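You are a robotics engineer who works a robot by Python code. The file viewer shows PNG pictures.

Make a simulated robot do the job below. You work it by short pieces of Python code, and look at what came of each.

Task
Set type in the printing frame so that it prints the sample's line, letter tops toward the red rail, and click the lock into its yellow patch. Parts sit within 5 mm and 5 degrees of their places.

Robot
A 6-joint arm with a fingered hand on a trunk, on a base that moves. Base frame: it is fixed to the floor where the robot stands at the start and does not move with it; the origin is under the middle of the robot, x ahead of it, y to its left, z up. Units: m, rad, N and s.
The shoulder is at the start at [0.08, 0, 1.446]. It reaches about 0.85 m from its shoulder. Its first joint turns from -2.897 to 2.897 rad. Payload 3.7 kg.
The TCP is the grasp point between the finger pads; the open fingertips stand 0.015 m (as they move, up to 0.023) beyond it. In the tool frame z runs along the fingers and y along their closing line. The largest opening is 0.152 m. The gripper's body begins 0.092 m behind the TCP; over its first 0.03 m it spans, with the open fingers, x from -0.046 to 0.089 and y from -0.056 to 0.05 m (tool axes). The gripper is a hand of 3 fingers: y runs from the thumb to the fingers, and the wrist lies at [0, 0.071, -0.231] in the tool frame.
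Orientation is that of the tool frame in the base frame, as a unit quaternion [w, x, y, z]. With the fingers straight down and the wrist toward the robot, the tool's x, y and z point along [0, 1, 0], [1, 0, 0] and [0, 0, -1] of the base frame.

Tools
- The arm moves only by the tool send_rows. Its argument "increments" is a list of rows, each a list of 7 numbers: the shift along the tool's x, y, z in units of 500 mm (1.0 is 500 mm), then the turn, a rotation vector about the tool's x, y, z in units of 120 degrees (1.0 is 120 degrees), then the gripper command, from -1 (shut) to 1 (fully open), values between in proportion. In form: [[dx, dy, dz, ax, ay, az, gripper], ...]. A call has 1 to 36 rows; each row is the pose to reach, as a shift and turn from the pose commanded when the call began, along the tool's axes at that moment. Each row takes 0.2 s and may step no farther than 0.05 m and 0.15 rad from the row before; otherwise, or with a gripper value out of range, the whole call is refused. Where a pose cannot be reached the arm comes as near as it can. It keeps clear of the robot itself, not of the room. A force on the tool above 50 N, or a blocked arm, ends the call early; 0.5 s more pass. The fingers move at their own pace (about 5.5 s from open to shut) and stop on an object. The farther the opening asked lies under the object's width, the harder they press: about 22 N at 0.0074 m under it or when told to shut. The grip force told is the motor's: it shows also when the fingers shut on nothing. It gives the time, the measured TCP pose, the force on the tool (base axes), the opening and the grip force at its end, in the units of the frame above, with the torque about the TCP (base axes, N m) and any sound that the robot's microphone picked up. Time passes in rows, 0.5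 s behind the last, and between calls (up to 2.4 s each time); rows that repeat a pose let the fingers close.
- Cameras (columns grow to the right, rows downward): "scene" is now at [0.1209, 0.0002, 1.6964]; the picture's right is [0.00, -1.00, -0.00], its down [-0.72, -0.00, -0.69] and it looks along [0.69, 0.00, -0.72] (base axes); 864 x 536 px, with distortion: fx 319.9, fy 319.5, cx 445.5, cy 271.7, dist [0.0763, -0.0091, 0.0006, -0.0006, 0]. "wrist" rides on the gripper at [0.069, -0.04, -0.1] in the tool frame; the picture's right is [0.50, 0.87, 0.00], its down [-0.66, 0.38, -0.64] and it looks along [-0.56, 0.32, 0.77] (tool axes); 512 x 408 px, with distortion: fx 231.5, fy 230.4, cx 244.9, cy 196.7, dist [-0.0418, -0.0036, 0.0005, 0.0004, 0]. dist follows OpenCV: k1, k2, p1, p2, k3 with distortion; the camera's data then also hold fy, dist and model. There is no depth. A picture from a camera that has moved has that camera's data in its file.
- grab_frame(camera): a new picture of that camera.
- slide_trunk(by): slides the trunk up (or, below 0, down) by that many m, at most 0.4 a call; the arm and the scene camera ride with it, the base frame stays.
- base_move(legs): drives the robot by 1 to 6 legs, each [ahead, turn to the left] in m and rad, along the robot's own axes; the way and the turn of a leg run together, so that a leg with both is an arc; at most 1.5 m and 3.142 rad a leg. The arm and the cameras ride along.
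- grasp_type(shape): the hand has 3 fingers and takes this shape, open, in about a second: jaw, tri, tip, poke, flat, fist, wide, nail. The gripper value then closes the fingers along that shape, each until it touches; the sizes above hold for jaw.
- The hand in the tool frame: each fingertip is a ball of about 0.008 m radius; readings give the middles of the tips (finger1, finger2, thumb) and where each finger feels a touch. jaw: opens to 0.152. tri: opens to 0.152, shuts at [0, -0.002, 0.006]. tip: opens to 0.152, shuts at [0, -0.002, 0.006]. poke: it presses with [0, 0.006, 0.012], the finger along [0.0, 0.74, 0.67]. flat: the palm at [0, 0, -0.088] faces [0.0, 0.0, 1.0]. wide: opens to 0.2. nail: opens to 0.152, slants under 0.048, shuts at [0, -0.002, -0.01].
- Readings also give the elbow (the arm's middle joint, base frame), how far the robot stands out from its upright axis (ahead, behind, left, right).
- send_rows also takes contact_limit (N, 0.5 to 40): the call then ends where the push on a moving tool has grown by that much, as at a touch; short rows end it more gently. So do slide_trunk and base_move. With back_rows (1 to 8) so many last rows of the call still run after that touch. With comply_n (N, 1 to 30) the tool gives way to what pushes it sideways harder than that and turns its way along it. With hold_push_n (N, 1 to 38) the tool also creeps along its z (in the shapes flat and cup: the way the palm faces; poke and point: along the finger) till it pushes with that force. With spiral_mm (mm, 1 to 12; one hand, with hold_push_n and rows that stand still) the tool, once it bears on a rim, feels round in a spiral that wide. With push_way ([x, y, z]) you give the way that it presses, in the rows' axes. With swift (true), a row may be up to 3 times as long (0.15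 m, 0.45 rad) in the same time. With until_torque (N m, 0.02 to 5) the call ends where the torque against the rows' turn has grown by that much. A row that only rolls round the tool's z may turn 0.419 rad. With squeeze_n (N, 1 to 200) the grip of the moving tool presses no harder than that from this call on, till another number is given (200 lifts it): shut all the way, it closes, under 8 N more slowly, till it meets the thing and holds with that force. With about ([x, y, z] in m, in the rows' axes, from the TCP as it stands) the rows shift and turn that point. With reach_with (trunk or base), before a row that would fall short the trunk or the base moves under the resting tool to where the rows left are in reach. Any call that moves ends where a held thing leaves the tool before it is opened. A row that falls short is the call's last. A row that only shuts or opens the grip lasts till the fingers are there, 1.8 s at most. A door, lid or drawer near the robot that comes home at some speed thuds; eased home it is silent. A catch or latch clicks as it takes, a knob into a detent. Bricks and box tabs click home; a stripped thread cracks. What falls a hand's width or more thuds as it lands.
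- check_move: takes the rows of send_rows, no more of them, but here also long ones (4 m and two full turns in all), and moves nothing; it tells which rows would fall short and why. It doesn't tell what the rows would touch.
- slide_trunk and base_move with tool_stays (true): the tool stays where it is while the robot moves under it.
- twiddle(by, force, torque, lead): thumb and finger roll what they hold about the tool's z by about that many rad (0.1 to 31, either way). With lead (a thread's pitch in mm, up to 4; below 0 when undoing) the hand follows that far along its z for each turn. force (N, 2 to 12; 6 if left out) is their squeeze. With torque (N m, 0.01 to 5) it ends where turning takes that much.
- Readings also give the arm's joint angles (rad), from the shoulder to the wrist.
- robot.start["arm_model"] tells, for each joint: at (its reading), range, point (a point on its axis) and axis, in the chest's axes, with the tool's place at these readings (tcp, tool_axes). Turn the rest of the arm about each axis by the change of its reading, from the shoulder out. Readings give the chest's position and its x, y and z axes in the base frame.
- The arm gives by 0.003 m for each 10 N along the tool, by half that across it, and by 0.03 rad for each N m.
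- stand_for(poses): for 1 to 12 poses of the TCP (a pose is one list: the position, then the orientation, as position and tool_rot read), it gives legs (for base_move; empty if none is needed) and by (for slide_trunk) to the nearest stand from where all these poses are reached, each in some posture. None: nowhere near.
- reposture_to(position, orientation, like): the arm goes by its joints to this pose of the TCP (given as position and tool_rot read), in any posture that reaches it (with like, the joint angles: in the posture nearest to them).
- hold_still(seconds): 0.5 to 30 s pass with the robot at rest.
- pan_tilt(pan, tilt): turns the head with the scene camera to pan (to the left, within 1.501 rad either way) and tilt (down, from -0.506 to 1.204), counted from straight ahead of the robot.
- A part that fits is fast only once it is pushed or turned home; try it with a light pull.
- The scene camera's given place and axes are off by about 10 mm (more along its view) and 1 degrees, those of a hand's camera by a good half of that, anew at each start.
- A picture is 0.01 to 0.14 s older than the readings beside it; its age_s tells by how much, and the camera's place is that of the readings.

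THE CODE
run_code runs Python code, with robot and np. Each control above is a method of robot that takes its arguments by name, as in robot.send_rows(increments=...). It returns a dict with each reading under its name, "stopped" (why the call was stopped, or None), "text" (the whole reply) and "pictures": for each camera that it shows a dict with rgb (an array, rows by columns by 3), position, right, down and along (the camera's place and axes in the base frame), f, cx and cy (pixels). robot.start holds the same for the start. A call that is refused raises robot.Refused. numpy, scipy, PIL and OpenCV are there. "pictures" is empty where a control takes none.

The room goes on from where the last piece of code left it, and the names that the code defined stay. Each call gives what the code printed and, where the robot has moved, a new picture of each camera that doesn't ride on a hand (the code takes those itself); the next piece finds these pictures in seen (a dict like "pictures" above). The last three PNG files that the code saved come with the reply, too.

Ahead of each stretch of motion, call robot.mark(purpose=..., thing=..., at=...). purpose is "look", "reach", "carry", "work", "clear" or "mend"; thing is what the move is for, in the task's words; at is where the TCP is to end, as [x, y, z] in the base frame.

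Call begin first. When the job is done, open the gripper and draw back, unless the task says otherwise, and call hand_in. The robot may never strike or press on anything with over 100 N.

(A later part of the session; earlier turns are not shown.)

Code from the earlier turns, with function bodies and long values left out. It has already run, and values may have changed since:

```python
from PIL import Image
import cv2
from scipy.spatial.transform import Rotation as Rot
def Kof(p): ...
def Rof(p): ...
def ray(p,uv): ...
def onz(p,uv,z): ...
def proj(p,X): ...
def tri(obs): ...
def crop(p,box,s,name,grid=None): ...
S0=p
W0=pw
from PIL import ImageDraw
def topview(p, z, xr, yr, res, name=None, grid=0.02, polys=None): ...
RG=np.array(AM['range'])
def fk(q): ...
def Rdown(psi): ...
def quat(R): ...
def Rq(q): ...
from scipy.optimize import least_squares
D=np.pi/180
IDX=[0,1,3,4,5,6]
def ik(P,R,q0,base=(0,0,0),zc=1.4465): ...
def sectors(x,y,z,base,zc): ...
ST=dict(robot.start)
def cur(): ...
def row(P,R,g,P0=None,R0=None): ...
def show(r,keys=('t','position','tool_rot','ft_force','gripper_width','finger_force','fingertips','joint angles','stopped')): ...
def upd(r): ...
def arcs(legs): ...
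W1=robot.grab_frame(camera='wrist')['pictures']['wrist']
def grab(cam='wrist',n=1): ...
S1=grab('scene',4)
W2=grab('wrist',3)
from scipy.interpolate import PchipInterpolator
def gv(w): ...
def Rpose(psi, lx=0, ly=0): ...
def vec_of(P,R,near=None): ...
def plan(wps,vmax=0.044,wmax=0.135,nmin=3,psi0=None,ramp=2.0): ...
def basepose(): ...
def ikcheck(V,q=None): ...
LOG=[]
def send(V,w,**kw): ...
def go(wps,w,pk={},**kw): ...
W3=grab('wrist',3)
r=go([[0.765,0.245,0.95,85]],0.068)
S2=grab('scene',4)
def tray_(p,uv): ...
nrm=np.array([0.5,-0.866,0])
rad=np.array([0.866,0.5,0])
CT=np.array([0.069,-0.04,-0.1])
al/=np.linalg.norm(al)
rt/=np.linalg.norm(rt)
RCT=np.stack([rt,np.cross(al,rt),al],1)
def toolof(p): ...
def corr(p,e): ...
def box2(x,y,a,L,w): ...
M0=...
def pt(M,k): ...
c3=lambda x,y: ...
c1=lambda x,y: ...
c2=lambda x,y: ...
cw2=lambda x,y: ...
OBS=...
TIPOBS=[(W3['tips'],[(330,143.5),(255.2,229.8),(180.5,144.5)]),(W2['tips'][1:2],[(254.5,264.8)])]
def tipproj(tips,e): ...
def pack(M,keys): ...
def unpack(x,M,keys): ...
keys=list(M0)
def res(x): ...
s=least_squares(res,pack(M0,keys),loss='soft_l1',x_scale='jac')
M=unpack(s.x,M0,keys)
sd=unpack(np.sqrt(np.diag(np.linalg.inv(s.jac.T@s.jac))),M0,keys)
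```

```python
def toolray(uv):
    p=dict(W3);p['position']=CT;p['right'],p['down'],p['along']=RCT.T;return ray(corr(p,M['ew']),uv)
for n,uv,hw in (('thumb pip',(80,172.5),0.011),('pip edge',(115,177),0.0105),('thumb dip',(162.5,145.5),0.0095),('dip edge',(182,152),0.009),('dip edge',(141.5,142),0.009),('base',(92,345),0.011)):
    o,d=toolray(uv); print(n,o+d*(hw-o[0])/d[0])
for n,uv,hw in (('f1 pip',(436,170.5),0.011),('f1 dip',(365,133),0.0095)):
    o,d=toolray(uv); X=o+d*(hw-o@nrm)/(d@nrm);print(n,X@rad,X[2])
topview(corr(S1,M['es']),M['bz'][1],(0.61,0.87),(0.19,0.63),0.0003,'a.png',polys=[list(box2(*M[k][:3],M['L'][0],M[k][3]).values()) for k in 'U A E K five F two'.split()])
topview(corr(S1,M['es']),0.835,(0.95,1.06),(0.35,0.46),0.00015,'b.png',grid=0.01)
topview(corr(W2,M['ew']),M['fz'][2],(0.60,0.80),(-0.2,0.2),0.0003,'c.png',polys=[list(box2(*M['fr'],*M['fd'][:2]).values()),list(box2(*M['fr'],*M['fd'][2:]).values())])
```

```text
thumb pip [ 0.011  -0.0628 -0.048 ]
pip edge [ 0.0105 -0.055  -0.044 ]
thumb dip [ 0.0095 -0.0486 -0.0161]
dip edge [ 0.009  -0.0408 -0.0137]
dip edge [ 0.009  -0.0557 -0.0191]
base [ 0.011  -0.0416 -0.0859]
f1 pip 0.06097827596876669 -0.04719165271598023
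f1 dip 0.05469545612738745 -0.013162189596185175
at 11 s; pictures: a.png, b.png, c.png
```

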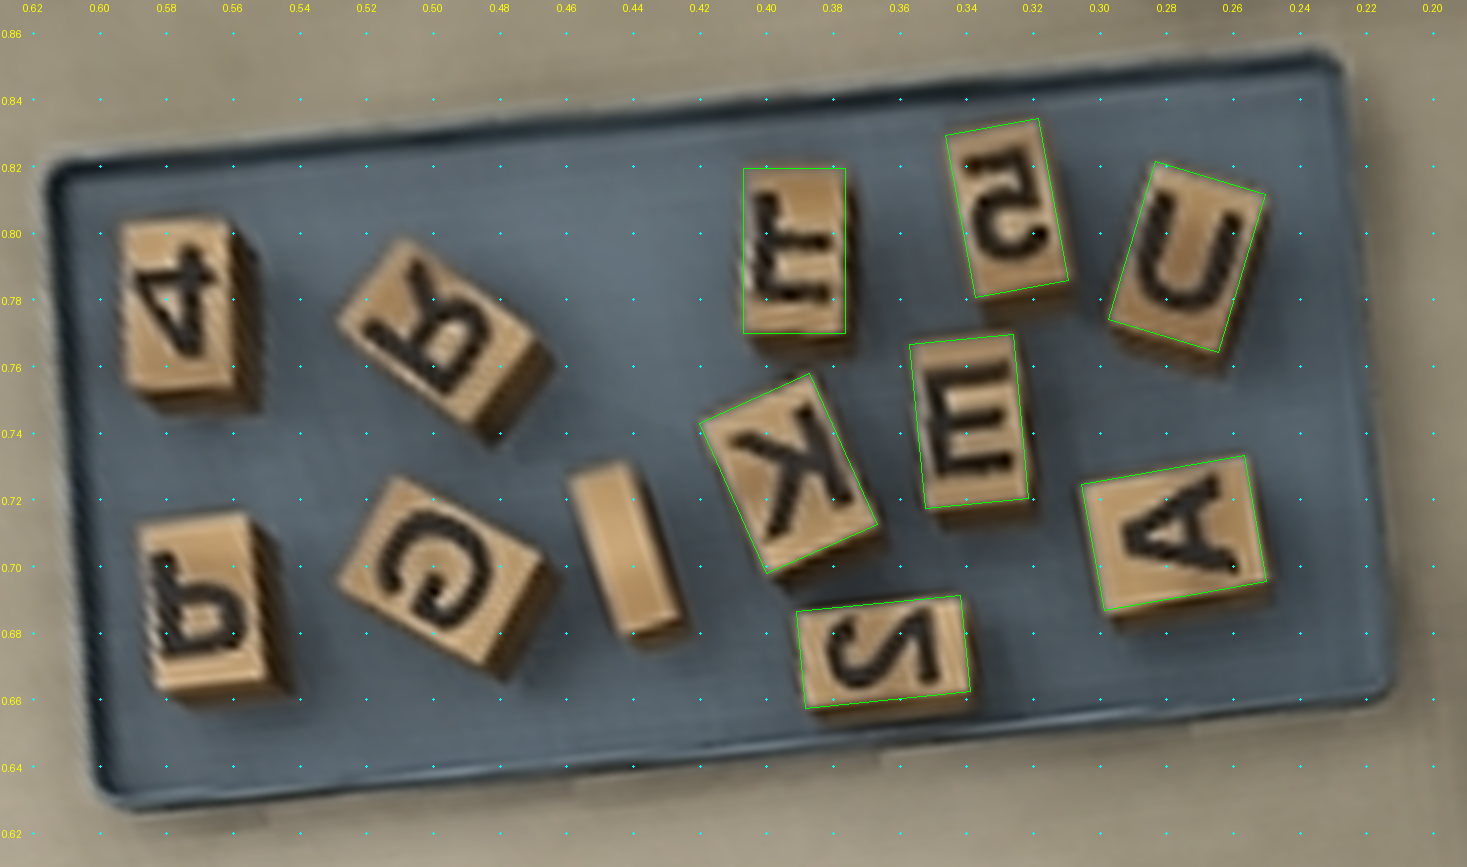

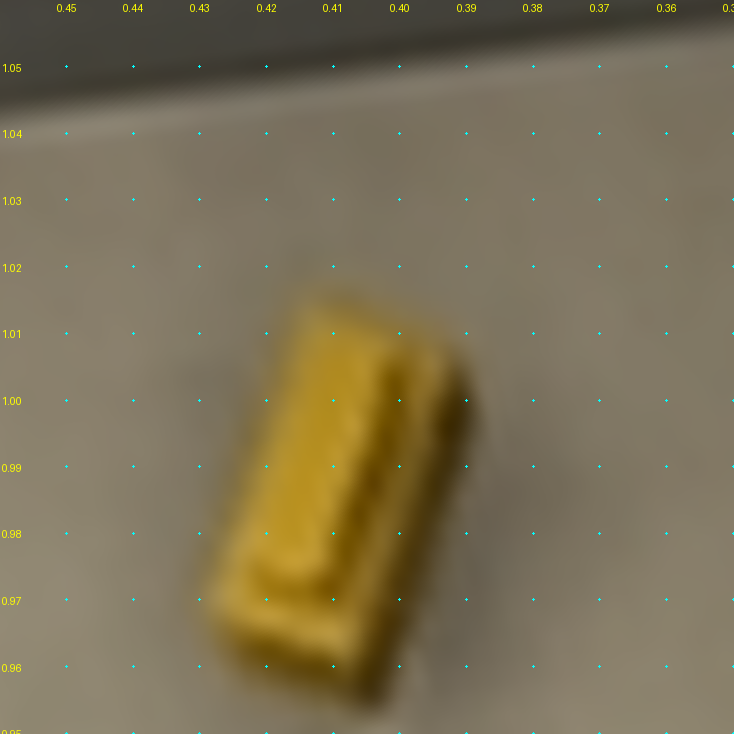

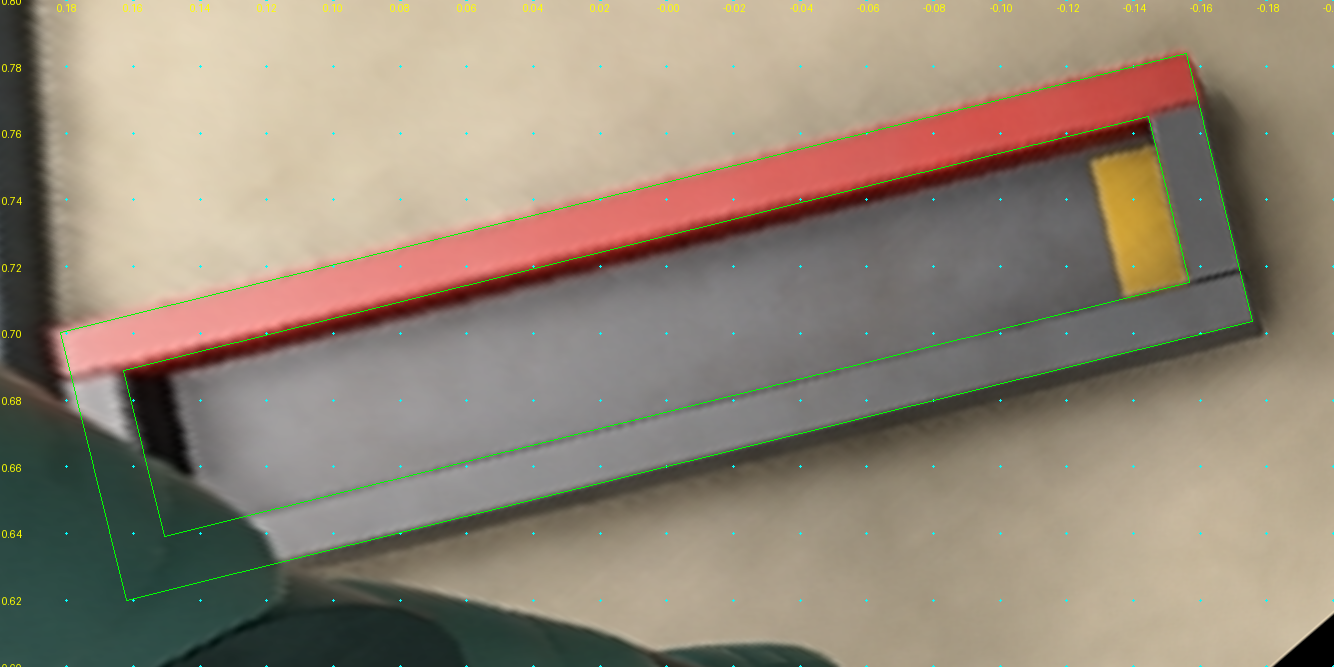

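```python
M.update(R=np.array([0.770,0.4995,230,0.033]),G=np.array([0.699,0.4975,59,0.037]),sp=np.array([0.705,0.4425,19,0.018]),P=np.array([0.689,0.5695,186,0.033]),four=np.array([0.779,0.5765,183,0.031]))
ORDER='U R E A sp two five K G'.split()
OFF=[60,-60,180]; DK=np.array([[0.866,0.5,0],[-0.866,0.5,0],[0,-1,0]])
def hv(a): return np.array([np.cos(a*D),np.sin(a*D),0])
def gpose(x,y,z,a,k,s,tau,off=0,Rc=0.038):
    # z: height of the two pinching balls; off: pinch line shifted away from the third finger
    h=a+s*90; rv=tau*np.cross(hv(h),[0,0,1]); ps=h-OFF[k]; R=Rpose(ps,rv[0],rv[1])
    P=np.array([x,y,z])-off*hv(h)-R@(-0.5*Rc*DK[k]+[0,0,0.007])
    return np.r_[P,ps,rv[:2]]
def ikany(v,base,zc):
    az=np.arctan2(v[1]-base[1],v[0]-base[0]-0.08); dl=(v[3]*D-az+np.pi)%(2*np.pi)-np.pi
    q,e,el=ik(v[:3],Rpose(*v[3:]),np.array([-az+base[2],0.3,0,1.3,-0.6*np.sin(dl),-1.4,-dl]),base,zc)
    return q,e
def slots():
    sl={};s=-M['fd'][3]/2+0.024
    for n in ORDER: sl[n]=s+M[n][3]/2; s+=M[n][3]+0.0007
    return sl
def fxy(s,t=0): return M['fr'][:2]+s*hv(M['fr'][2]+90)[:2]+t*hv(M['fr'][2])[:2]
b0,zc0=basepose()
def table(base,zc,taus=(0,20),names=ORDER):
  sl=slots()
  for n in names:
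    out=[]
    for k in range(3):
      for s in (1,-1):
        for tau in taus:
            vs=[gpose(*M[n][:2],0.837+dz,M[n][2],k,s,tau) for dz in (0,0.045)]+[gpose(*fxy(sl[n]),0.848+dz,M['fr'][2],k,s,tau) for dz in (0,0.035)]
            o=[ikany(v,base,zc) for v in vs]
            if max(e for q,e in o)<1e-3: out.append('k%d s%d t%d (%d>%d j7 %.1f>%.1f)'%(k,s,tau,vs[0][3]%360,vs[2][3]%360,o[0][0][6],o[2][0][6]))
    print(n,out)
for dx,zc in ((0,zc0),(0.04,zc0)):
    print(dx,zc);table((b0[0]+dx,b0[1]+dx*.1,b0[2]),zc)
```

```text
0 1.4456
U ['k1 s1 t0 (133>163 j7 -1.8>2.5)', 'k1 s1 t20 (133>163 j7 -1.9>2.5)', 'k1 s-1 t20 (313>343 j7 1.1>-0.2)', 'k2 s-1 t0 (73>103 j7 -1.0>-2.3)']
R ['k0 s1 t0 (260>43 j7 2.0>-1.3)', 'k0 s1 t20 (260>43 j7 2.3>-1.4)']
E ['k0 s1 t0 (215>43 j7 2.7>-1.2)', 'k2 s-1 t0 (275>103 j7 1.7>-2.2)', 'k2 s-1 t20 (275>103 j7 1.4>-1.8)']
A ['k0 s1 t0 (130>43 j7 -1.7>-1.2)', 'k0 s1 t20 (130>43 j7 -2.0>-1.4)', 'k0 s-1 t20 (310>223 j7 0.9>1.6)', 'k1 s1 t0 (250>163 j7 1.9>2.8)', 'k1 s1 t20 (250>163 j7 2.1>2.7)', 'k2 s-1 t20 (190>103 j7 -2.8>-1.8)']
sp ['k0 s-1 t0 (229>223 j7 2.8>1.6)', 'k1 s1 t0 (169>163 j7 -1.9>2.9)', 'k1 s1 t20 (169>163 j7 -2.1>2.8)', 'k2 s-1 t0 (109>103 j7 -1.1>-2.1)']
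two ['k0 s-1 t0 (305>223 j7 1.3>1.7)', 'k0 s-1 t20 (305>223 j7 1.2>1.7)', 'k1 s1 t0 (245>163 j7 2.3>2.9)', 'k1 s1 t20 (245>163 j7 2.4>2.8)', 'k2 s-1 t0 (185>103 j7 -2.5>-2.1)', 'k2 s-1 t20 (185>103 j7 -2.0>-1.7)']
five ['k0 s-1 t0 (220>223 j7 2.5>1.7)', 'k0 s-1 t20 (220>223 j7 2.8>1.8)', 'k1 s1 t20 (160>163 j7 -2.4>2.9)', 'k2 s-1 t0 (100>103 j7 -1.2>-2.0)']
K ['k0 s-1 t0 (234>223 j7 2.5>1.8)', 'k0 s-1 t20 (234>223 j7 2.8>1.9)', 'k2 s-1 t0 (114>103 j7 -1.3>-1.9)', 'k2 s-1 t20 (114>103 j7 -1.1>-1.6)']
G ['k0 s-1 t0 (269>223 j7 2.0>1.9)', 'k0 s-1 t20 (269>223 j7 2.2>2.0)', 'k1 s1 t0 (209>163 j7 -2.6>-2.9)', 'k2 s-1 t0 (149>103 j7 -1.6>-1.8)', 'k2 s-1 t20 (149>103 j7 -1.3>-1.5)']
0.04 1.4456
U ['k1 s1 t0 (133>163 j7 -1.8>2.4)', 'k1 s1 t20 (133>163 j7 -1.9>2.5)']
R ['k0 s1 t0 (260>43 j7 2.1>-1.3)', 'k0 s1 t20 (260>43 j7 2.4>-1.5)', 'k2 s-1 t0 (320>103 j7 1.2>-2.4)']
E ['k0 s1 t0 (215>43 j7 2.8>-1.3)', 'k2 s-1 t0 (275>103 j7 1.7>-2.3)', 'k2 s-1 t20 (275>103 j7 1.4>-1.9)']
A ['k0 s1 t0 (130>43 j7 -1.7>-1.3)', 'k0 s-1 t20 (310>223 j7 0.9>1.5)', 'k1 s1 t0 (250>163 j7 1.9>2.7)', 'k1 s1 t20 (250>163 j7 2.1>2.6)', 'k2 s-1 t0 (190>103 j7 -3.0>-2.2)', 'k2 s-1 t20 (190>103 j7 -2.6>-1.8)']
sp ['k0 s-1 t0 (229>223 j7 2.9>1.6)', 'k1 s1 t0 (169>163 j7 -1.9>2.7)', 'k1 s1 t20 (169>163 j7 -2.1>2.7)', 'k2 s-1 t0 (109>103 j7 -1.1>-2.2)']
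two ['k0 s-1 t0 (305>223 j7 1.4>1.6)', 'k0 s-1 t20 (305>223 j7 1.3>1.6)', 'k1 s1 t0 (245>163 j7 2.4>2.8)', 'k1 s1 t20 (245>163 j7 2.4>2.7)', 'k2 s-1 t0 (185>103 j7 -2.4>-2.1)', 'k2 s-1 t20 (185>103 j7 -1.9>-1.7)']
five ['k0 s-1 t0 (220>223 j7 2.5>1.7)', 'k0 s-1 t20 (220>223 j7 2.8>1.7)', 'k1 s1 t0 (160>163 j7 -2.1>2.9)', 'k1 s1 t20 (160>163 j7 -2.4>2.8)', 'k2 s-1 t0 (100>103 j7 -1.3>-2.0)', 'k2 s-1 t20 (100>103 j7 -1.0>-1.6)']
K ['k0 s-1 t0 (234>223 j7 2.5>1.7)', 'k0 s-1 t20 (234>223 j7 2.9>1.8)', 'k2 s-1 t0 (114>103 j7 -1.3>-1.9)', 'k2 s-1 t20 (114>103 j7 -1.1>-1.6)']
G ['k0 s-1 t0 (269>223 j7 2.1>1.8)', 'k0 s-1 t20 (269>223 j7 2.3>2.0)', 'k1 s1 t0 (209>163 j7 -2.6>-2.9)', 'k2 s-1 t0 (149>103 j7 -1.6>-1.8)', 'k2 s-1 t20 (149>103 j7 -1.3>-1.5)']
at 11 s; pictures: none, as the robot has not moved
```

```python
v=gpose(*M['U'][:2],0.837+0.045,M['U'][2],2,-1,0);v[3]%=360;print(v)
V=plan([v]);e,m,qs=ikcheck(V);print(e,m);print(qs.round(2))
v2=gpose(*M['U'][:2],0.837,M['U'][2],2,-1,0);print(ikany(v2,b0,zc0))
print(robot.check_move(increments=[[float(a) for a in row(x[:3],Rpose(*x[3:]),0)] for x in list(V)+[v2]])['text'])
if e<1e-3:
    r=send(V,0.068)
    W4=grab('wrist',3);crop(W4,(0,0,512,408),3,'a.png',20)
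```

```text
[ 0.7875  0.2557  0.889  73.3374 -0.      0.    ]
6.966718631184761e-10 [2.6502 1.1504 0.5321 2.1242 0.0406 0.9379]
[[ 0.21 -0.    0.    2.03 -0.68 -1.76 -2.06]
 [ 0.12  0.04  0.    1.94 -0.72 -1.82 -1.91]
 [ 0.01  0.12  0.    1.79 -0.74 -1.89 -1.71]
 [-0.08  0.21  0.    1.61 -0.72 -1.94 -1.52]
 [-0.15  0.31  0.    1.4  -0.68 -1.97 -1.31]
 [-0.2   0.4   0.    1.22 -0.63 -1.96 -1.15]
 [-0.21  0.44  0.    1.15 -0.61 -1.95 -1.09]]
(array([-0.2111,  0.4785,  0.    ,  0.9008, -0.573 , -1.7838, -0.9758]), np.float64(1.361671852504857e-11))
every row is in reach
fingertips at the last pose, as now bent (base frame): [[0.758, 0.287, 0.839], [0.827, 0.266, 0.838], [0.774, 0.216, 0.839]]
t 12.6 pos [0.7882, 0.2582, 0.8891] err mm/deg [ 0.7  2.5  0.1 -0.2  0.1  0.2] F [0.2, 0.1, -0.4] w 0.0675 ff 0.0 stop None
at 13 s; pictures: scene, a.png
```

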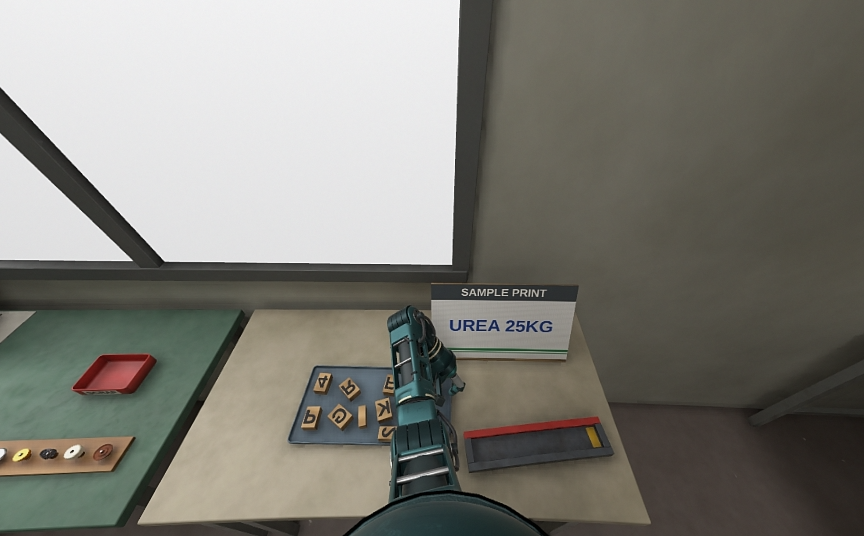

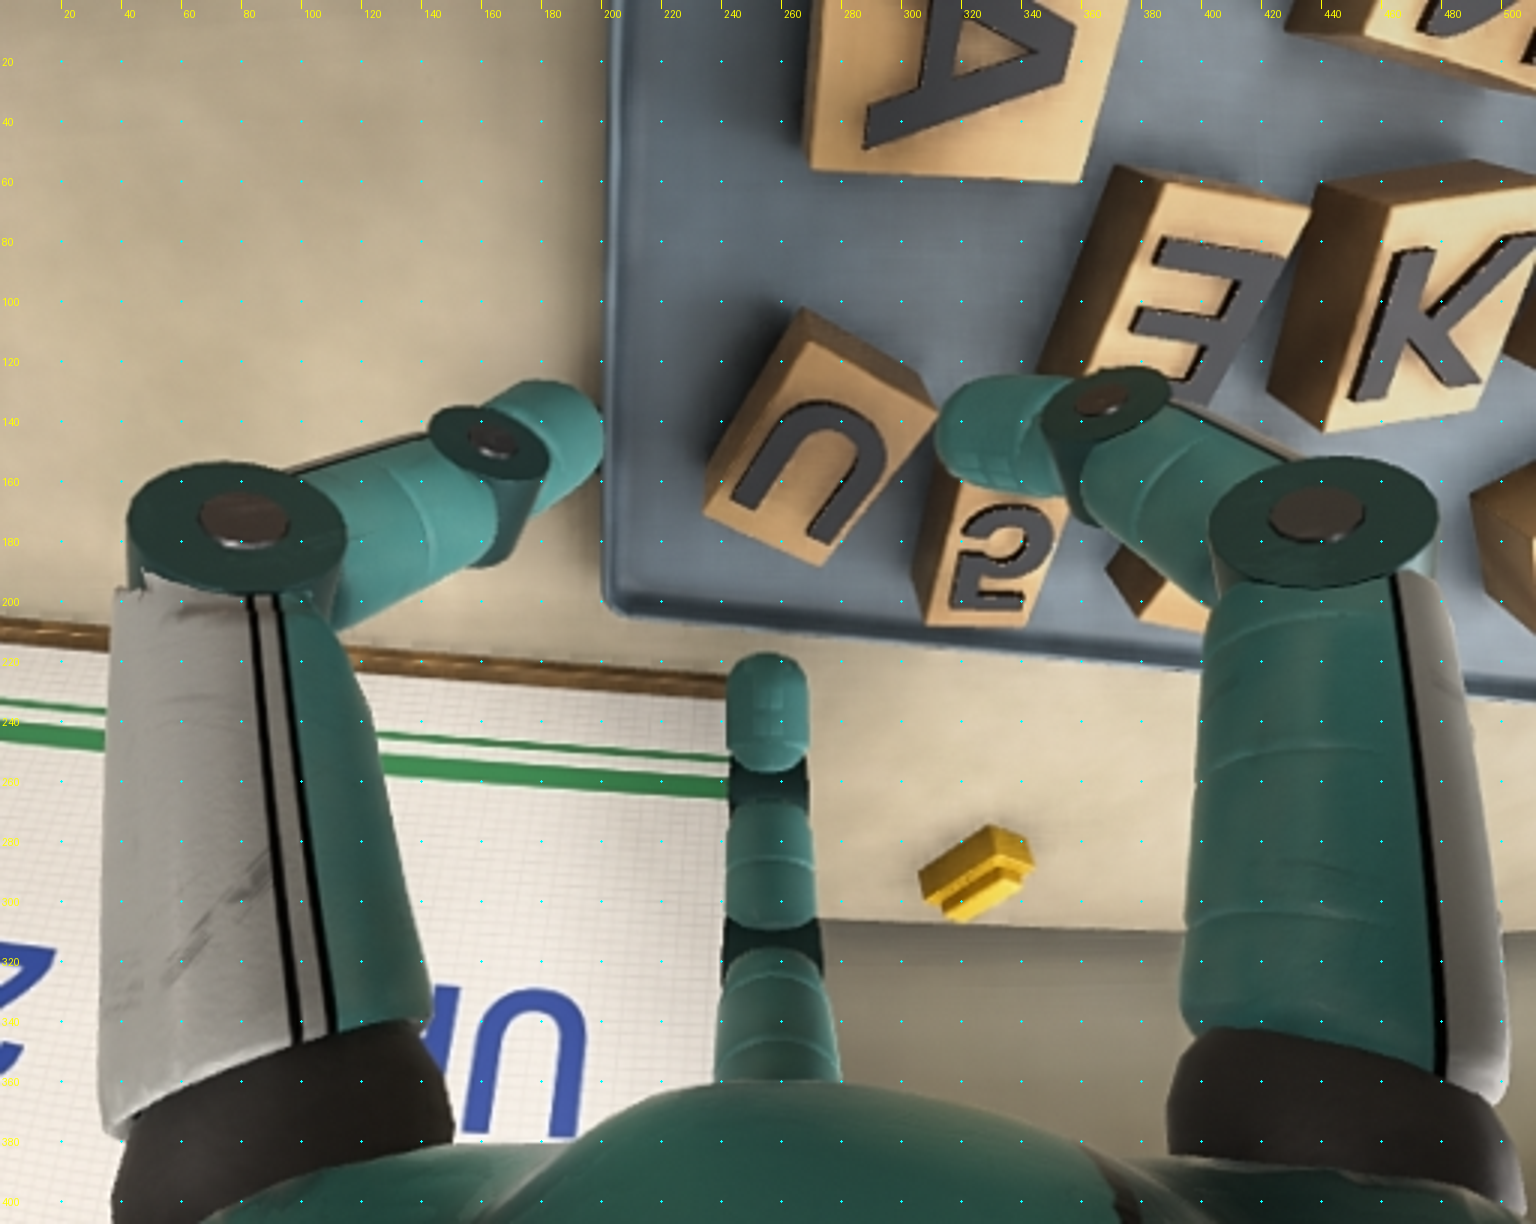

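```python
from scipy.ndimage import map_coordinates, gaussian_filter
S3=grab('scene',4)
def T4(P,R): T=np.eye(4);T[:3,:3]=R;T[:3,3]=P;return T
def Tv(v): return T4(v[:3],Rpose(*v[3:]))
def vT(T,near=None): return vec_of(T[:3,3],T[:3,:3],near)
inv=np.linalg.inv
def fkworld():
    a,b,_=fk(np.array(ST['joint angles']));Rb=np.array(ST['chest axes']).T;U_,_,V_=np.linalg.svd(Rb@b);return Rb@a+ST['chest position'],U_@V_
d1=inv(T4(W2['tcp'],W2['R']))@Tv([0.68,0.08,0.965,100,0,0]);d2=inv(T4(W3['tcp'],W3['R']))@Tv(v)
for nm,T in (('cam2',T4(*toolof(W2))@d1@d2),('cam3',T4(*toolof(W3))@d2),('cam4',T4(*toolof(W4))),('rd2',T4(W2['tcp'],W2['R'])@d1@d2),('rd3',T4(W3['tcp'],W3['R'])@d2),('rd4',T4(*cur())),('fk4',T4(*fkworld()))): print(nm,vT(T))
def proj(p,X):
    c=(np.atleast_2d(np.array(X,float))-p['position'])@Rof(p); a=c[:,0]/c[:,2]; b=c[:,1]/c[:,2]; r2=a*a+b*b
    k1,k2,p1,p2,k3=p['dist']; f=1+k1*r2+k2*r2*r2
    uv=np.stack([p['f']*(a*f+2*p1*a*b+p2*(r2+2*a*a))+p['cx'],p['fy']*(b*f+p1*(r2+2*b*b)+2*p2*a*b)+p['cy']],1)
    uv[(c[:,2]<=0)|(r2>3.5)]=-999; return uv
CN=['TL','TR','BR','BL']
def handmask(p):
    m=np.zeros(p['rgb'].shape[:2],'u1')
    if m.shape[1]==512:
        m[352:]=1
        for k in range(3):
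            t=np.array(p['tips'][k]);r=t@DK[k]
            ch=[t,DK[k]*(0.051+0.65*(r-0.042))+[0,0,-0.014],DK[k]*(0.062+0.25*min(r-0.042,0.01))+[0,0,-0.047],DK[k]*0.041+[0,0,-0.086]]
            for a,b,r0,r1 in zip(ch[:-1],ch[1:],(0.0095,0.0125,0.014),(0.0125,0.014,0.014)):
                for f in np.linspace(0,1,14):
                    X=a+(b-a)*f;uv=tipproj([X],M['ew'])[0];d=X-CT;zc=d@RCT[:,2]-0.004
                    cv2.circle(m,(int(uv[0]),int(uv[1])),int(231*(r0+(r1-r0)*f)/zc*(np.linalg.norm(d)/zc)**.5)+2,1,-1)
    else:
        g=p['rgb'].astype(float);t=((g[...,1]>1.3*g[...,0]+3)&(g[...,1]>0.95*g[...,2])).astype('u1')
        m=cv2.dilate(cv2.morphologyEx(t,cv2.MORPH_OPEN,np.ones((2,2))),np.ones((17,17)))
    return m
def occl(o,X,boxes):
    hid=np.zeros(len(X),bool)
    for T,h in boxes:
        a=T[:3,:3].T@(o-T[:3,3]);d=(X-o)@T[:3,:3];d[np.abs(d)<1e-9]=1e-9
        t0=(-h-a)/d;t1=(h-a)/d;lo=np.minimum(t0,t1).max(1);hi=np.maximum(t0,t1).min(1)
        hid|=(lo<hi)&(lo<1)&(hi>0)
    return hid
def findedge(p,pc,A,B,boxes,rng,step=3,thr=4):
    if 'mask' not in p: p['mask']=handmask(p);p['sm']=gaussian_filter(p['rgb'].astype(float),(0.6,0.6,0))
    dist=np.linalg.norm((A+B)/2-pc['position']);n=int(np.clip(np.linalg.norm(B-A)*p['f']/dist/step,3,60))
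    f=np.linspace(0.1,0.9,n) if n<30 else np.linspace(0.03,0.97,n);X=A+np.outer(f,B-A);uv=proj(pc,X);t=proj(pc,X+(B-A)*1e-3)-uv
    ln=np.linalg.norm(t,axis=1)+1e-12;t/=ln[:,None];N=np.stack([-t[:,1],t[:,0]],1);H,Wd=p['mask'].shape
    ok=(uv[:,0]>rng+1)&(uv[:,0]<Wd-rng-2)&(uv[:,1]>rng+1)&(uv[:,1]<H-rng-2)&(ln>5e-3)
    ok[ok]&=p['mask'][uv[ok,1].astype(int),uv[ok,0].astype(int)]==0
    ok&=~occl(pc['position'],X,boxes);out=[]
    s=np.arange(-rng-.5,rng+.51,0.25)
    for i in np.where(ok)[0]:
        q=uv[i]+s[:,None,None]*N[i]+np.array([-1,0,1])[None,:,None]*t[i]
        c=np.stack([map_coordinates(p['sm'][...,j],[q[...,1],q[...,0]],order=1).mean(1) for j in range(3)],1)
        g=gaussian_filter(np.linalg.norm(c[4:]-c[:-4],axis=1),1.2);ss=s[2:-2]
        pk=[j for j in range(1,len(g)-1) if g[j]>=g[j-1] and g[j]>g[j+1] and g[j]>thr]
        if pk:
            j=max(pk,key=lambda j:np.sqrt(g[j])*np.exp(-0.5*(ss[j]/(0.8*rng))**2));dd=0.25*0.5*(g[j-1]-g[j+1])/(g[j-1]-2*g[j]+g[j+1])
            out.append((f[i],uv[i]+(ss[j]+dd)*N[i],N[i]))
    return out
def bbox(M,n,grow=0,zk='bz'):
    b=M[n];z=M[zk];return T4([b[0],b[1],z.mean()],Rot.from_euler('z',b[2]*D).as_matrix()),np.array([M['L'][0],b[3],z[1]-z[0]])/2+grow
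SG=dict(TL=(1,1),TR=(1,-1),BR=(-1,-1),BL=(-1,1))
def visedges(T,h,o,minang=0.12):
    a=T[:3,:3].T@(o-T[:3,3]);dn=np.linalg.norm(a)
    fv=[(a[0]-h[0])/dn,(-a[1]-h[1])/dn,(-a[0]-h[0])/dn,(a[1]-h[1])/dn];E=[]
    for i in range(4):
        c0,c1=CN[i],CN[(i+1)%4]
        if not 0.0<fv[i]<minang: E.append(((c0,1),(c1,1)))
        if fv[i]>minang: E.append(((c0,0),(c1,0)))
        if (fv[i]>minang and fv[i-1]<0) or (fv[i-1]>minang and fv[i]<0) or min(fv[i],fv[i-1])>minang: E.append(((c0,0),(c0,1)))
    return E
ALLB='U R E A sp two five K G F P four'.split()
def collect(M,p,e,names,rng,frame=True,dp=None):
    pc=corr(p,M[e]+(M[dp] if dp else 0));out=[];o=pc['position']
    for n in names:
        bx=[bbox(M,m,0.0015) for m in names if m!=n]
        for a,b in visedges(*bbox(M,n),o):
            if e=='es' and a[1]+b[1]<2: continue
            ka,kb=(n,)+a,(n,)+b;fd=findedge(p,pc,pt(M,ka),pt(M,kb),bx,rng)
            if fd: out.append((ka,kb,*map(np.array,zip(*fd))))
    if frame:
        Tf=T4(np.r_[M['fr'][:2],M['fz'][2]],Rot.from_euler('z',M['fr'][2]*D).as_matrix());a=Tf[:3,:3].T@(o-Tf[:3,3])
        E=[(('fo',x[0],2*x[1]),('fo',y[0],2*y[1])) for x,y in visedges(Tf,np.r_[M['fd'][:2]/2,0],o,0.15)]
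        E+=[(('fi','TL',2),('fi','TR',2))]
        if e=='ew':
            E+=[(('fi','BL',2),('fi','BR',2)),(('fi','BL',2),('fi','TL',2)),(('fi','BR',2),('fi','TR',2)),(('fi','TL',1),('fi','TR',1))]
            if a[1]<0.1: E+=[(('fi','BL',1),('fi','TL',1))]
        for ka,kb in E:
            fd=findedge(p,pc,pt(M,ka),pt(M,kb),[],rng,thr=2.5)
            if fd: out.append((ka,kb,*map(np.array,zip(*fd))))
    return out
W0['tips']=W2['tips'];W1['tips']=W2['tips']
c4=lambda x,y:(x/3-.5,y/3-.5)
OBS.append((W4,'ew',{('U','BR',0):c4(802,307),('U','BR',1):c4(810,342),('U','BL',1):c4(938,412),('U','TL',1):c4(821,567),('U','TR',1):c4(703,512),('A','BR',1):c4(811,168),('A','TR',1):c4(1080,183),('E','TL',1):c4(1165,181),('E','TR',1):c4(1311,208),('E','TL',0):c4(1116,164),('K','BR',1):c4(1392,206),('K','TR',1):c4(1324,433),('K','TR',0):c4(1267,387),('K','BR',0):c4(1316,184),('five','TR',1):c4(927,625),('five','TL',1):c4(1026,627)}))
M=unpack(least_squares(res,pack(M,keys),loss='soft_l1',x_scale='jac').x,M,keys)
print({k:M[k] for k in ('ew','fz','bz','L','fd','U')})
def overlay(p,e,name,names=ALLB,s=3,box=None,extra=[],pts=[],dp=None):
    pc=corr(p,M[e]+(M[dp] if dp else 0));H,Wd=p['rgb'].shape[:2];box=box or (0,0,Wd,H)
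    im=Image.fromarray(p['rgb']).crop(box).resize(((box[2]-box[0])*s,(box[3]-box[1])*s),Image.BICUBIC);d=ImageDraw.Draw(im)
    segs=[(pt(M,(n,)+a),pt(M,(n,)+b)) for n in names for a,b in visedges(*bbox(M,n),pc['position'],0)]
    segs+=[(pt(M,(o,CN[i],l)),pt(M,(o,CN[i-1],l))) for o,l in (('fo',2),('fi',2),('fi',1)) for i in range(4)]+list(extra)
    for A,B in segs:
        uv=proj(pc,A+np.outer(np.linspace(0,1,20),B-A));uv=uv[uv[:,0]>-900]
        if len(uv)>1:d.line([tuple(x) for x in (uv-box[:2]+.5)*s],fill=(0,255,0))
    for u in pts:
        x,y=(u-box[:2]+.5)*s;d.ellipse([x-1,y-1,x+1,y+1],fill=(255,0,255))
    im.save(name)
overlay(W4,'ew','a.png')
crop(W4,(150,110,380,270),6,'b.png',10)
```

```text
cam2 [ 0.7892  0.2577  0.8926 73.2173  0.1361  0.2091]
cam3 [ 0.7897  0.2577  0.8893 73.3049  0.0496  0.0667]
cam4 [ 0.7894  0.2587  0.89   73.0258  0.0682  0.2631]
rd2 [ 0.7886  0.2564  0.8911 73.1249 -0.0196  0.2284]
rd3 [ 0.7875  0.2557  0.889  73.3374  0.      0.    ]
rd4 [ 0.7882  0.2582  0.8891 73.0915  0.1471  0.2099]
fk4 [ 0.7881  0.2581  0.8909 73.1063  0.1298  0.2614]
{'ew': array([-0.0026,  0.004 ,  0.0034,  0.0111, -0.0183,  0.0083]), 'fz': array([0.8204, 0.8313, 0.8404]), 'bz': array([0.8218, 0.8447]), 'L': array([0.0495]), 'fd': array([0.0827, 0.3477, 0.0513, 0.3168]), 'U': array([  0.7924,   0.273 , -16.3083,   0.0341])}
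at 13 s; pictures: a.png, b.png
```

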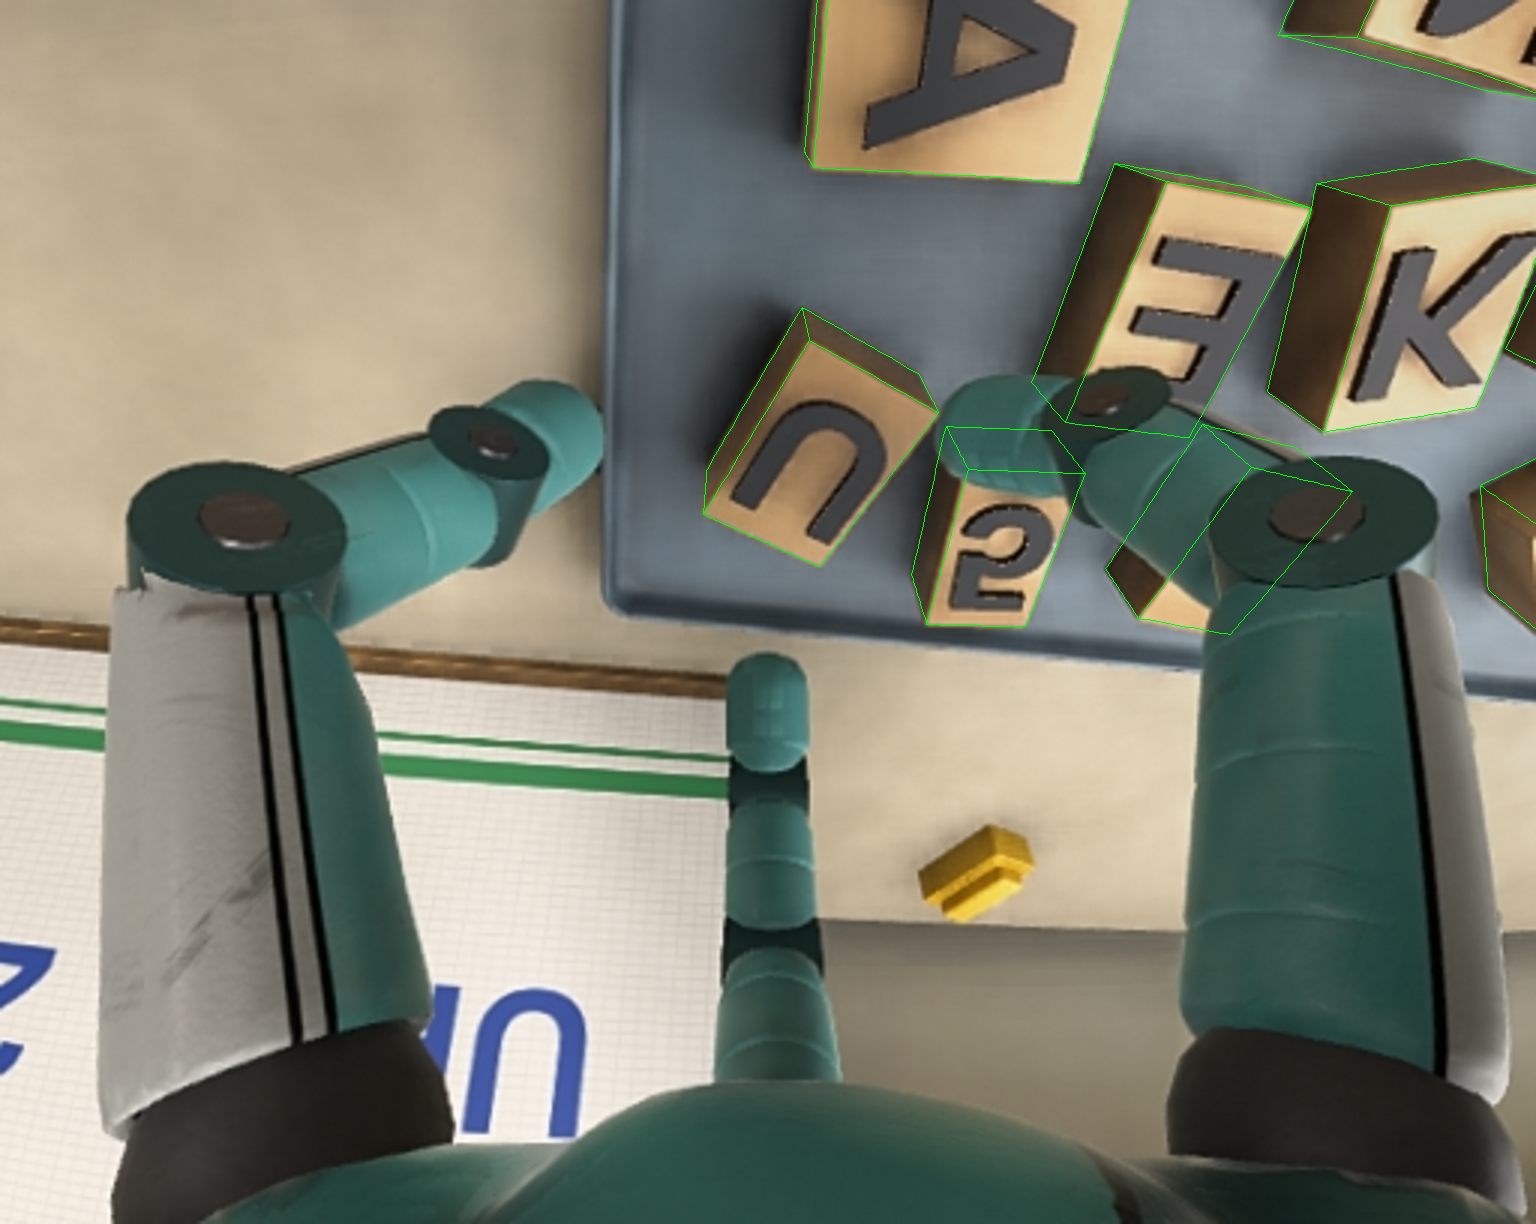

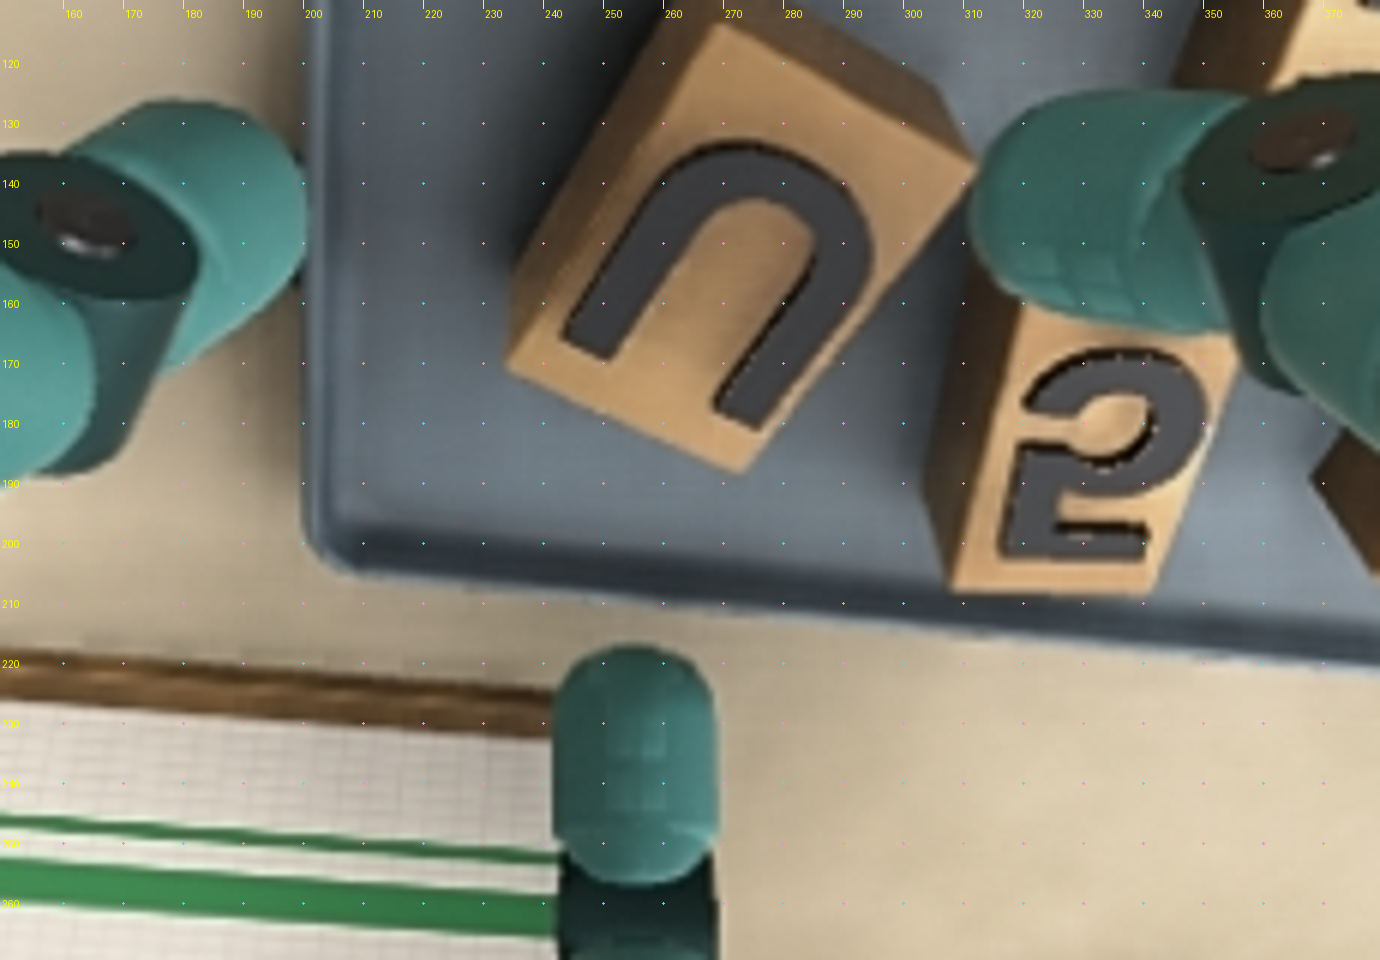

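```python
VIEWS=[(W0,'ew',[],'d0'),(W2,'ew',[],'d2'),(W3,'ew',ALLB,'d3'),(W4,'ew',ALLB,'d4'),(S0,'es',ALLB,'ds0'),(S1,'es',ALLB,'ds1'),(S3,'es',[],'ds3')]
TIPOBS=[(W4['tips'],[(330.5,143.5),(255.3,230.3),(181.3,144.8)]),(W3['tips'],[(330,143.5),(255.2,229.8),(180.5,144.5)]),(W2['tips'][1:2],[(254.5,264.8)])]
def BA(M,rngs=(2.5,1.5),names=ALLB,extra=None,xkeys=[]):
    M=dict(M)
    for *_,dp in VIEWS: M.setdefault(dp,np.zeros(6))
    ks=['ew','es','fr','fd','fz','bz','L']+list(names)+[v[3] for v in VIEWS]+xkeys
    for rng in rngs:
        ED=[collect(M,p,e,nm,rng if e=='ew' else 1.25,True,dp) for p,e,nm,dp in VIEWS]
        def f(x):
            N=unpack(x,M,ks);r=[];ch={}
            def P(k):
                if k not in ch: ch[k]=pt(N,k)
                return ch[k]
            for (p,e,nm,dp),ed in zip(VIEWS,ED):
                if ed:
                    X=np.concatenate([P(a)+np.outer(fr,P(b)-P(a)) for a,b,fr,uv,n in ed])
                    r.append(((proj(corr(p,N[e]+N[dp]),X)-np.concatenate([z[3] for z in ed]))*np.concatenate([z[4] for z in ed])).sum(1)/0.5)
                r.append(N[dp]/np.array([.0006]*3+[.0015]*3)/(4 if dp in('d0','ds0') else 1))
            for t,uv in TIPOBS: r.append((tipproj(t,N['ew'])-uv).ravel()/1.5)
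            r.append(N['ew']/[.005,.005,.007,.01,.01,.01]);r.append(N['es']/[.01,.01,.015,.017,.017,.017])
            if extra: r.append(extra(N))
            return np.concatenate(r)
        s=least_squares(f,pack(M,ks),loss='soft_l1',x_scale='jac',max_nfev=12);M=unpack(s.x,M,ks)
    sd=unpack(np.sqrt(np.diag(np.linalg.pinv(s.jac.T@s.jac))),M,ks)
    for k in ks: print(k,M[k],sd[k] if k[0]!='d' else '')
    print('rms',np.sqrt(np.mean(s.fun**2)),len(s.fun));return M,ED
import time;t=time.time()
M,ED=BA(M);print(time.time()-t)
print('sum of widths',sum(M[n][3] for n in ORDER))
overlay(W3,'ew','a.png',pts=np.concatenate([z[3] for z in ED[2]]),dp='d3')
```

```text
ew [-0.0034  0.0034  0.0058  0.0061 -0.0183  0.0054] [0.0005 0.0005 0.0011 0.0019 0.002  0.0022]
es [-0.0048 -0.0032 -0.0025 -0.0087 -0.0058 -0.0205] [0.0047 0.0041 0.0029 0.0047 0.0047 0.0031]
fr [ 0.7029  0.0019 13.9179] [0.0008 0.0007 0.1327]
fd [0.0826 0.345  0.0514 0.3143] [0.0003 0.001  0.0002 0.001 ]
fz [0.8219 0.8316 0.8417] [0.0014 0.0014 0.0013]
bz [0.8206 0.8441] [0.0013 0.0012]
L [0.0493] [0.0002]
U [  0.7939   0.2725 -16.7172   0.0346] [0.0009 0.0008 0.2173 0.0002]
R [  0.7719   0.497  232.6591   0.0353] [0.0013 0.0015 0.9826 0.001 ]
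E [  0.7451   0.3369 185.7608   0.0308] [0.001  0.0009 0.2983 0.0002]
A [  0.7117   0.2756 100.6433   0.0385] [0.0009 0.0008 0.2416 0.0002]
sp [ 0.7074  0.4399 18.0983  0.0181] [0.0012 0.0013 1.2816 0.0007]
two [ 0.6764  0.3628 96.0041  0.0288] [0.0011 0.0011 1.0794 0.0007]
five [ 0.8088  0.3258 11.0224  0.0286] [0.001  0.0009 0.3778 0.0002]
K [ 0.7294  0.3907 23.9937  0.0355] [0.001  0.0011 0.2332 0.0002]
G [ 0.7005  0.4952 61.0561  0.0387] [0.0013 0.0015 1.2427 0.0009]
F [  0.7966   0.3896 179.5291   0.0312] [0.0011 0.0011 0.9401 0.0006]
P [  0.6911   0.566  187.4386   0.0337] [0.0015 0.0018 1.234  0.0008]
four [  0.7801   0.5736 182.4461   0.0321] [0.0015 0.0018 1.3505 0.0008]
d0 [ 0.001   0.0009 -0.0015  0.0019  0.0051  0.0039] 
d2 [ 0.0001 -0.     -0.0006  0.0005 -0.0001 -0.0001] 
d3 [-0.0002 -0.0002  0.0017  0.0003 -0.0002 -0.0002] 
d4 [ 0.0001  0.     -0.0001 -0.0005  0.     -0.0001] 
ds0 [ 0.0001 -0.0019  0.0006 -0.0005 -0.0013 -0.0006] 
ds1 [ 0.      0.      0.0001 -0.0001  0.0002  0.    ] 
ds3 [-0.      0.     -0.0001  0.     -0.0002 -0.0001] 
rms 0.5610938420511288 1975
9.34311294555664
sum of widths 0.28870148614919316
at 13 s; pictures: a.png
```

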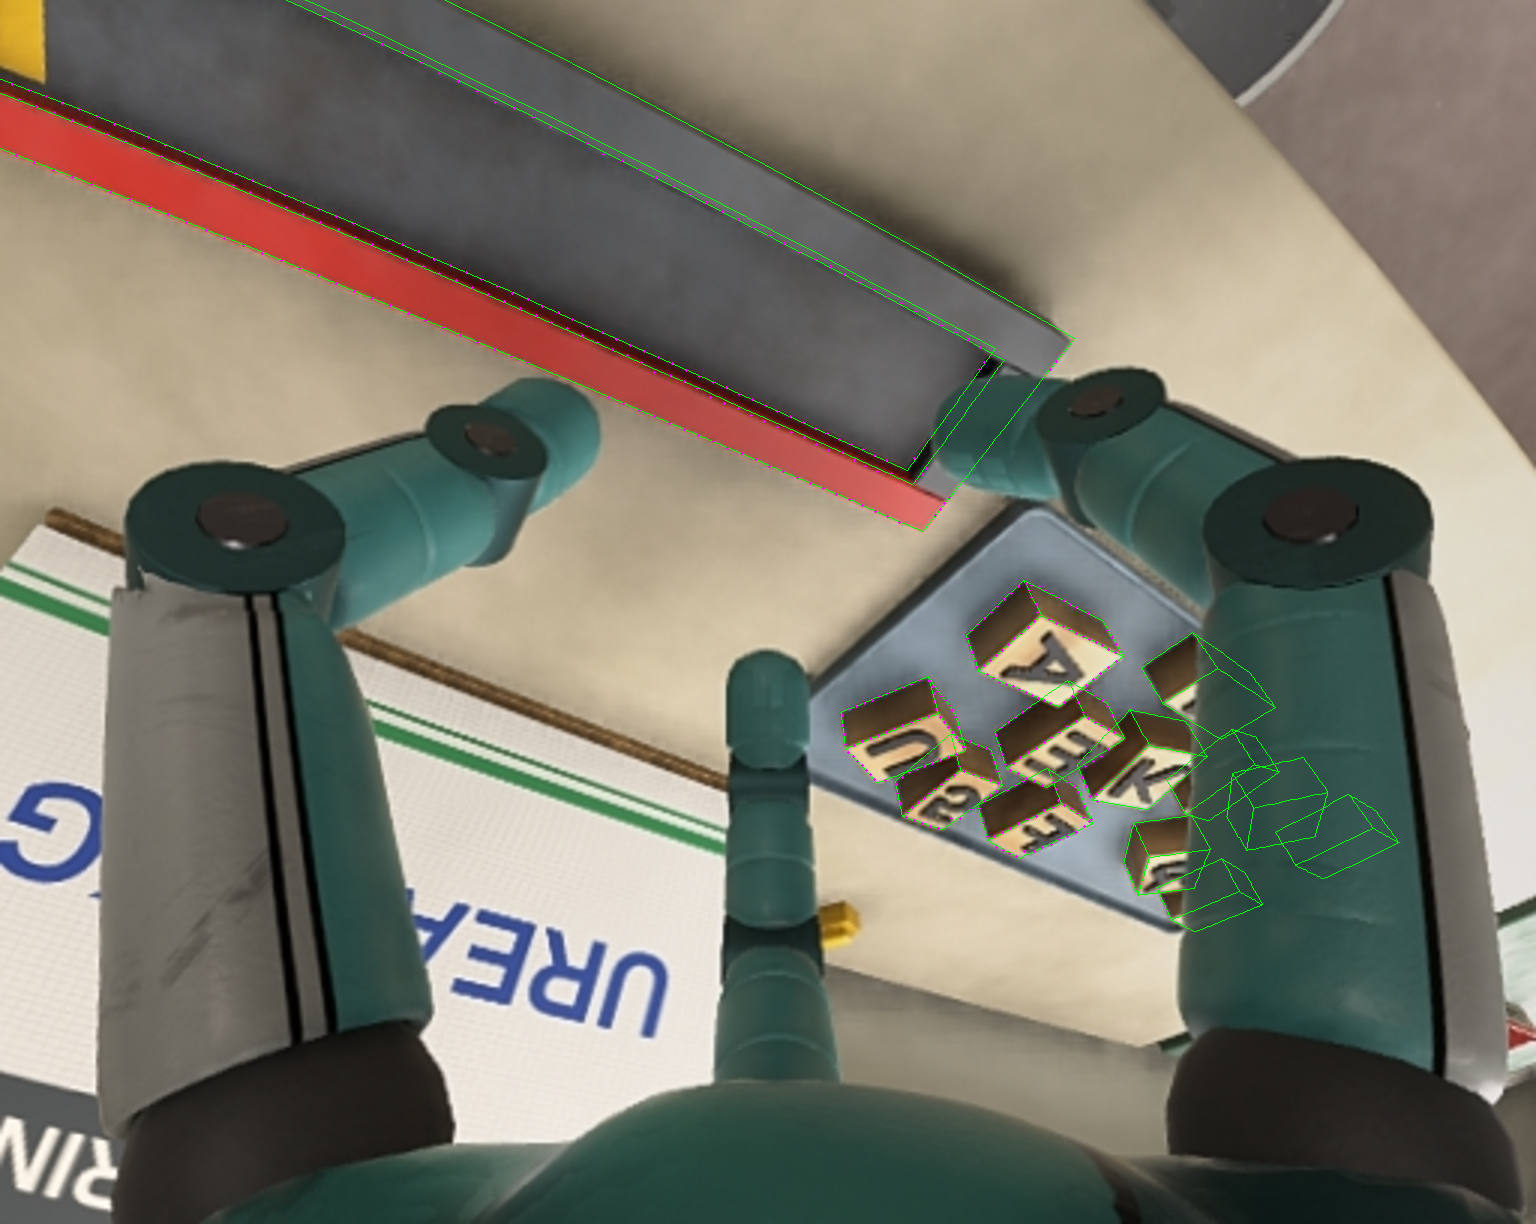

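```python
CUR=[T4(*toolof(W4))]
def cur(): return CUR[0][:3,3].copy(),CUR[0][:3,:3].copy()
def upd(r):
    for k in list(ST):
        if k not in r and k!='arm_model': ST.pop(k)
    ST.update({k:v for k,v in r.items() if k!='pictures'})
    CUR[0]=T4(*toolof(robot.grab_frame(camera='wrist')['pictures']['wrist'])); return r
KNOWN=set(robot.start)|{"joints allow a turn about the tool's z of"}
def extra(r): print('  tips',r['fingertips'],{k:v for k,v in r.items() if k not in KNOWN})
def grip(w,n=2,**kw):
    r=upd(robot.send_rows(increments=[[0,0,0,0,0,0,gv(w)]]*n,**kw));LOG.append(r['text'])
    print('t',r['t'],'F',r['ft_force'],'w',r['gripper_width'],'ff',r['finger_force'],'stop',r['stopped']);extra(r);return r
def near(v,ps): v=np.array(v);v[3]+=360*np.round((ps-v[3])/360);return v
vg=near(gpose(*M['U'][:2],0.8387,M['U'][2],2,-1,0),73)
r=go([vg],0.068,pk=dict(vmax=0.02));extra(r)
W5=grab('wrist',2);overlay(W5,'ew','a.png',s=2)
if not r['stopped'] and abs(r['ft_force'][2])<3:
    r=grip(0.050,squeeze_n=10);print(r['text'])
    W6=grab('wrist',2);overlay(W6,'ew','b.png',s=3)
```

```text
t 13.8 pos [0.785, 0.252, 0.8458] err mm/deg [-0.9 -0.6  0.8 -0.2  0.2  0.2] F [-0.6, -0.5, 0.1] w 0.0675 ff 0.0 stop None
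  tips [[0.036, 0.0209, 0.0055], [-0.0367, 0.0212, 0.0056], [0.0004, -0.0419, 0.0064]] {}
t 17.5 F [-0.3, -1.6, -0.2] w 0.0542 ff 10.1 stop None
  tips [[0.0312, 0.0178, 0.0053], [-0.0299, 0.0184, 0.0058], [-0.0004, -0.0294, 0.0043]] {'mean force': [0.0, -0.86, 0.33], 'touch': [[0.0259, 0.0183, 0.0059], [-0.0254, 0.0182, 0.0056], [0.0041, -0.0325, 0.013]]}
t: 17.5
position: [0.7847, 0.2515, 0.846]
tool_rot: [-0.002, 0.146, 0.989, 0.003]
ft_force: [-0.3, -1.6, -0.2]
mean force: [0.0, -0.86, 0.33]
torque: [-0.02, 0.01, 0.03]
gripper_width: 0.0542
finger_force: 10.1
shape: jaw
fingertips: [[0.0312, 0.0178, 0.0053], [-0.0299, 0.0184, 0.0058], [-0.0004, -0.0294, 0.0043]]
touch: [[0.0259, 0.0183, 0.0059], [-0.0254, 0.0182, 0.0056], [0.0041, -0.0325, 0.013]]
joint angles: [-0.201, 0.464, 0.0, 0.935, -0.574, -1.798, -0.995]
elbow: [0.566, 0.2441, 1.1584]
joints allow a turn about the tool's z of: [4.189, -1.92]
trunk travel left (down, up): [-0.806, 0.034]
robot x, y, heading: [0.3098, 0.182, 0.096]
stands out: [0.559, 0.268, 0.304, 0.304]
chest position: [0.3106, 0.1811, 1.4456]
chest axes: [[0.9951, 0.0993, 0.0001], [-0.0993, 0.9951, 0.0003], [-0.0001, -0.0003, 1.0]]
head pan, tilt: [0.005, 0.806]
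at 18 s; pictures: scene, a.png, b.png
```

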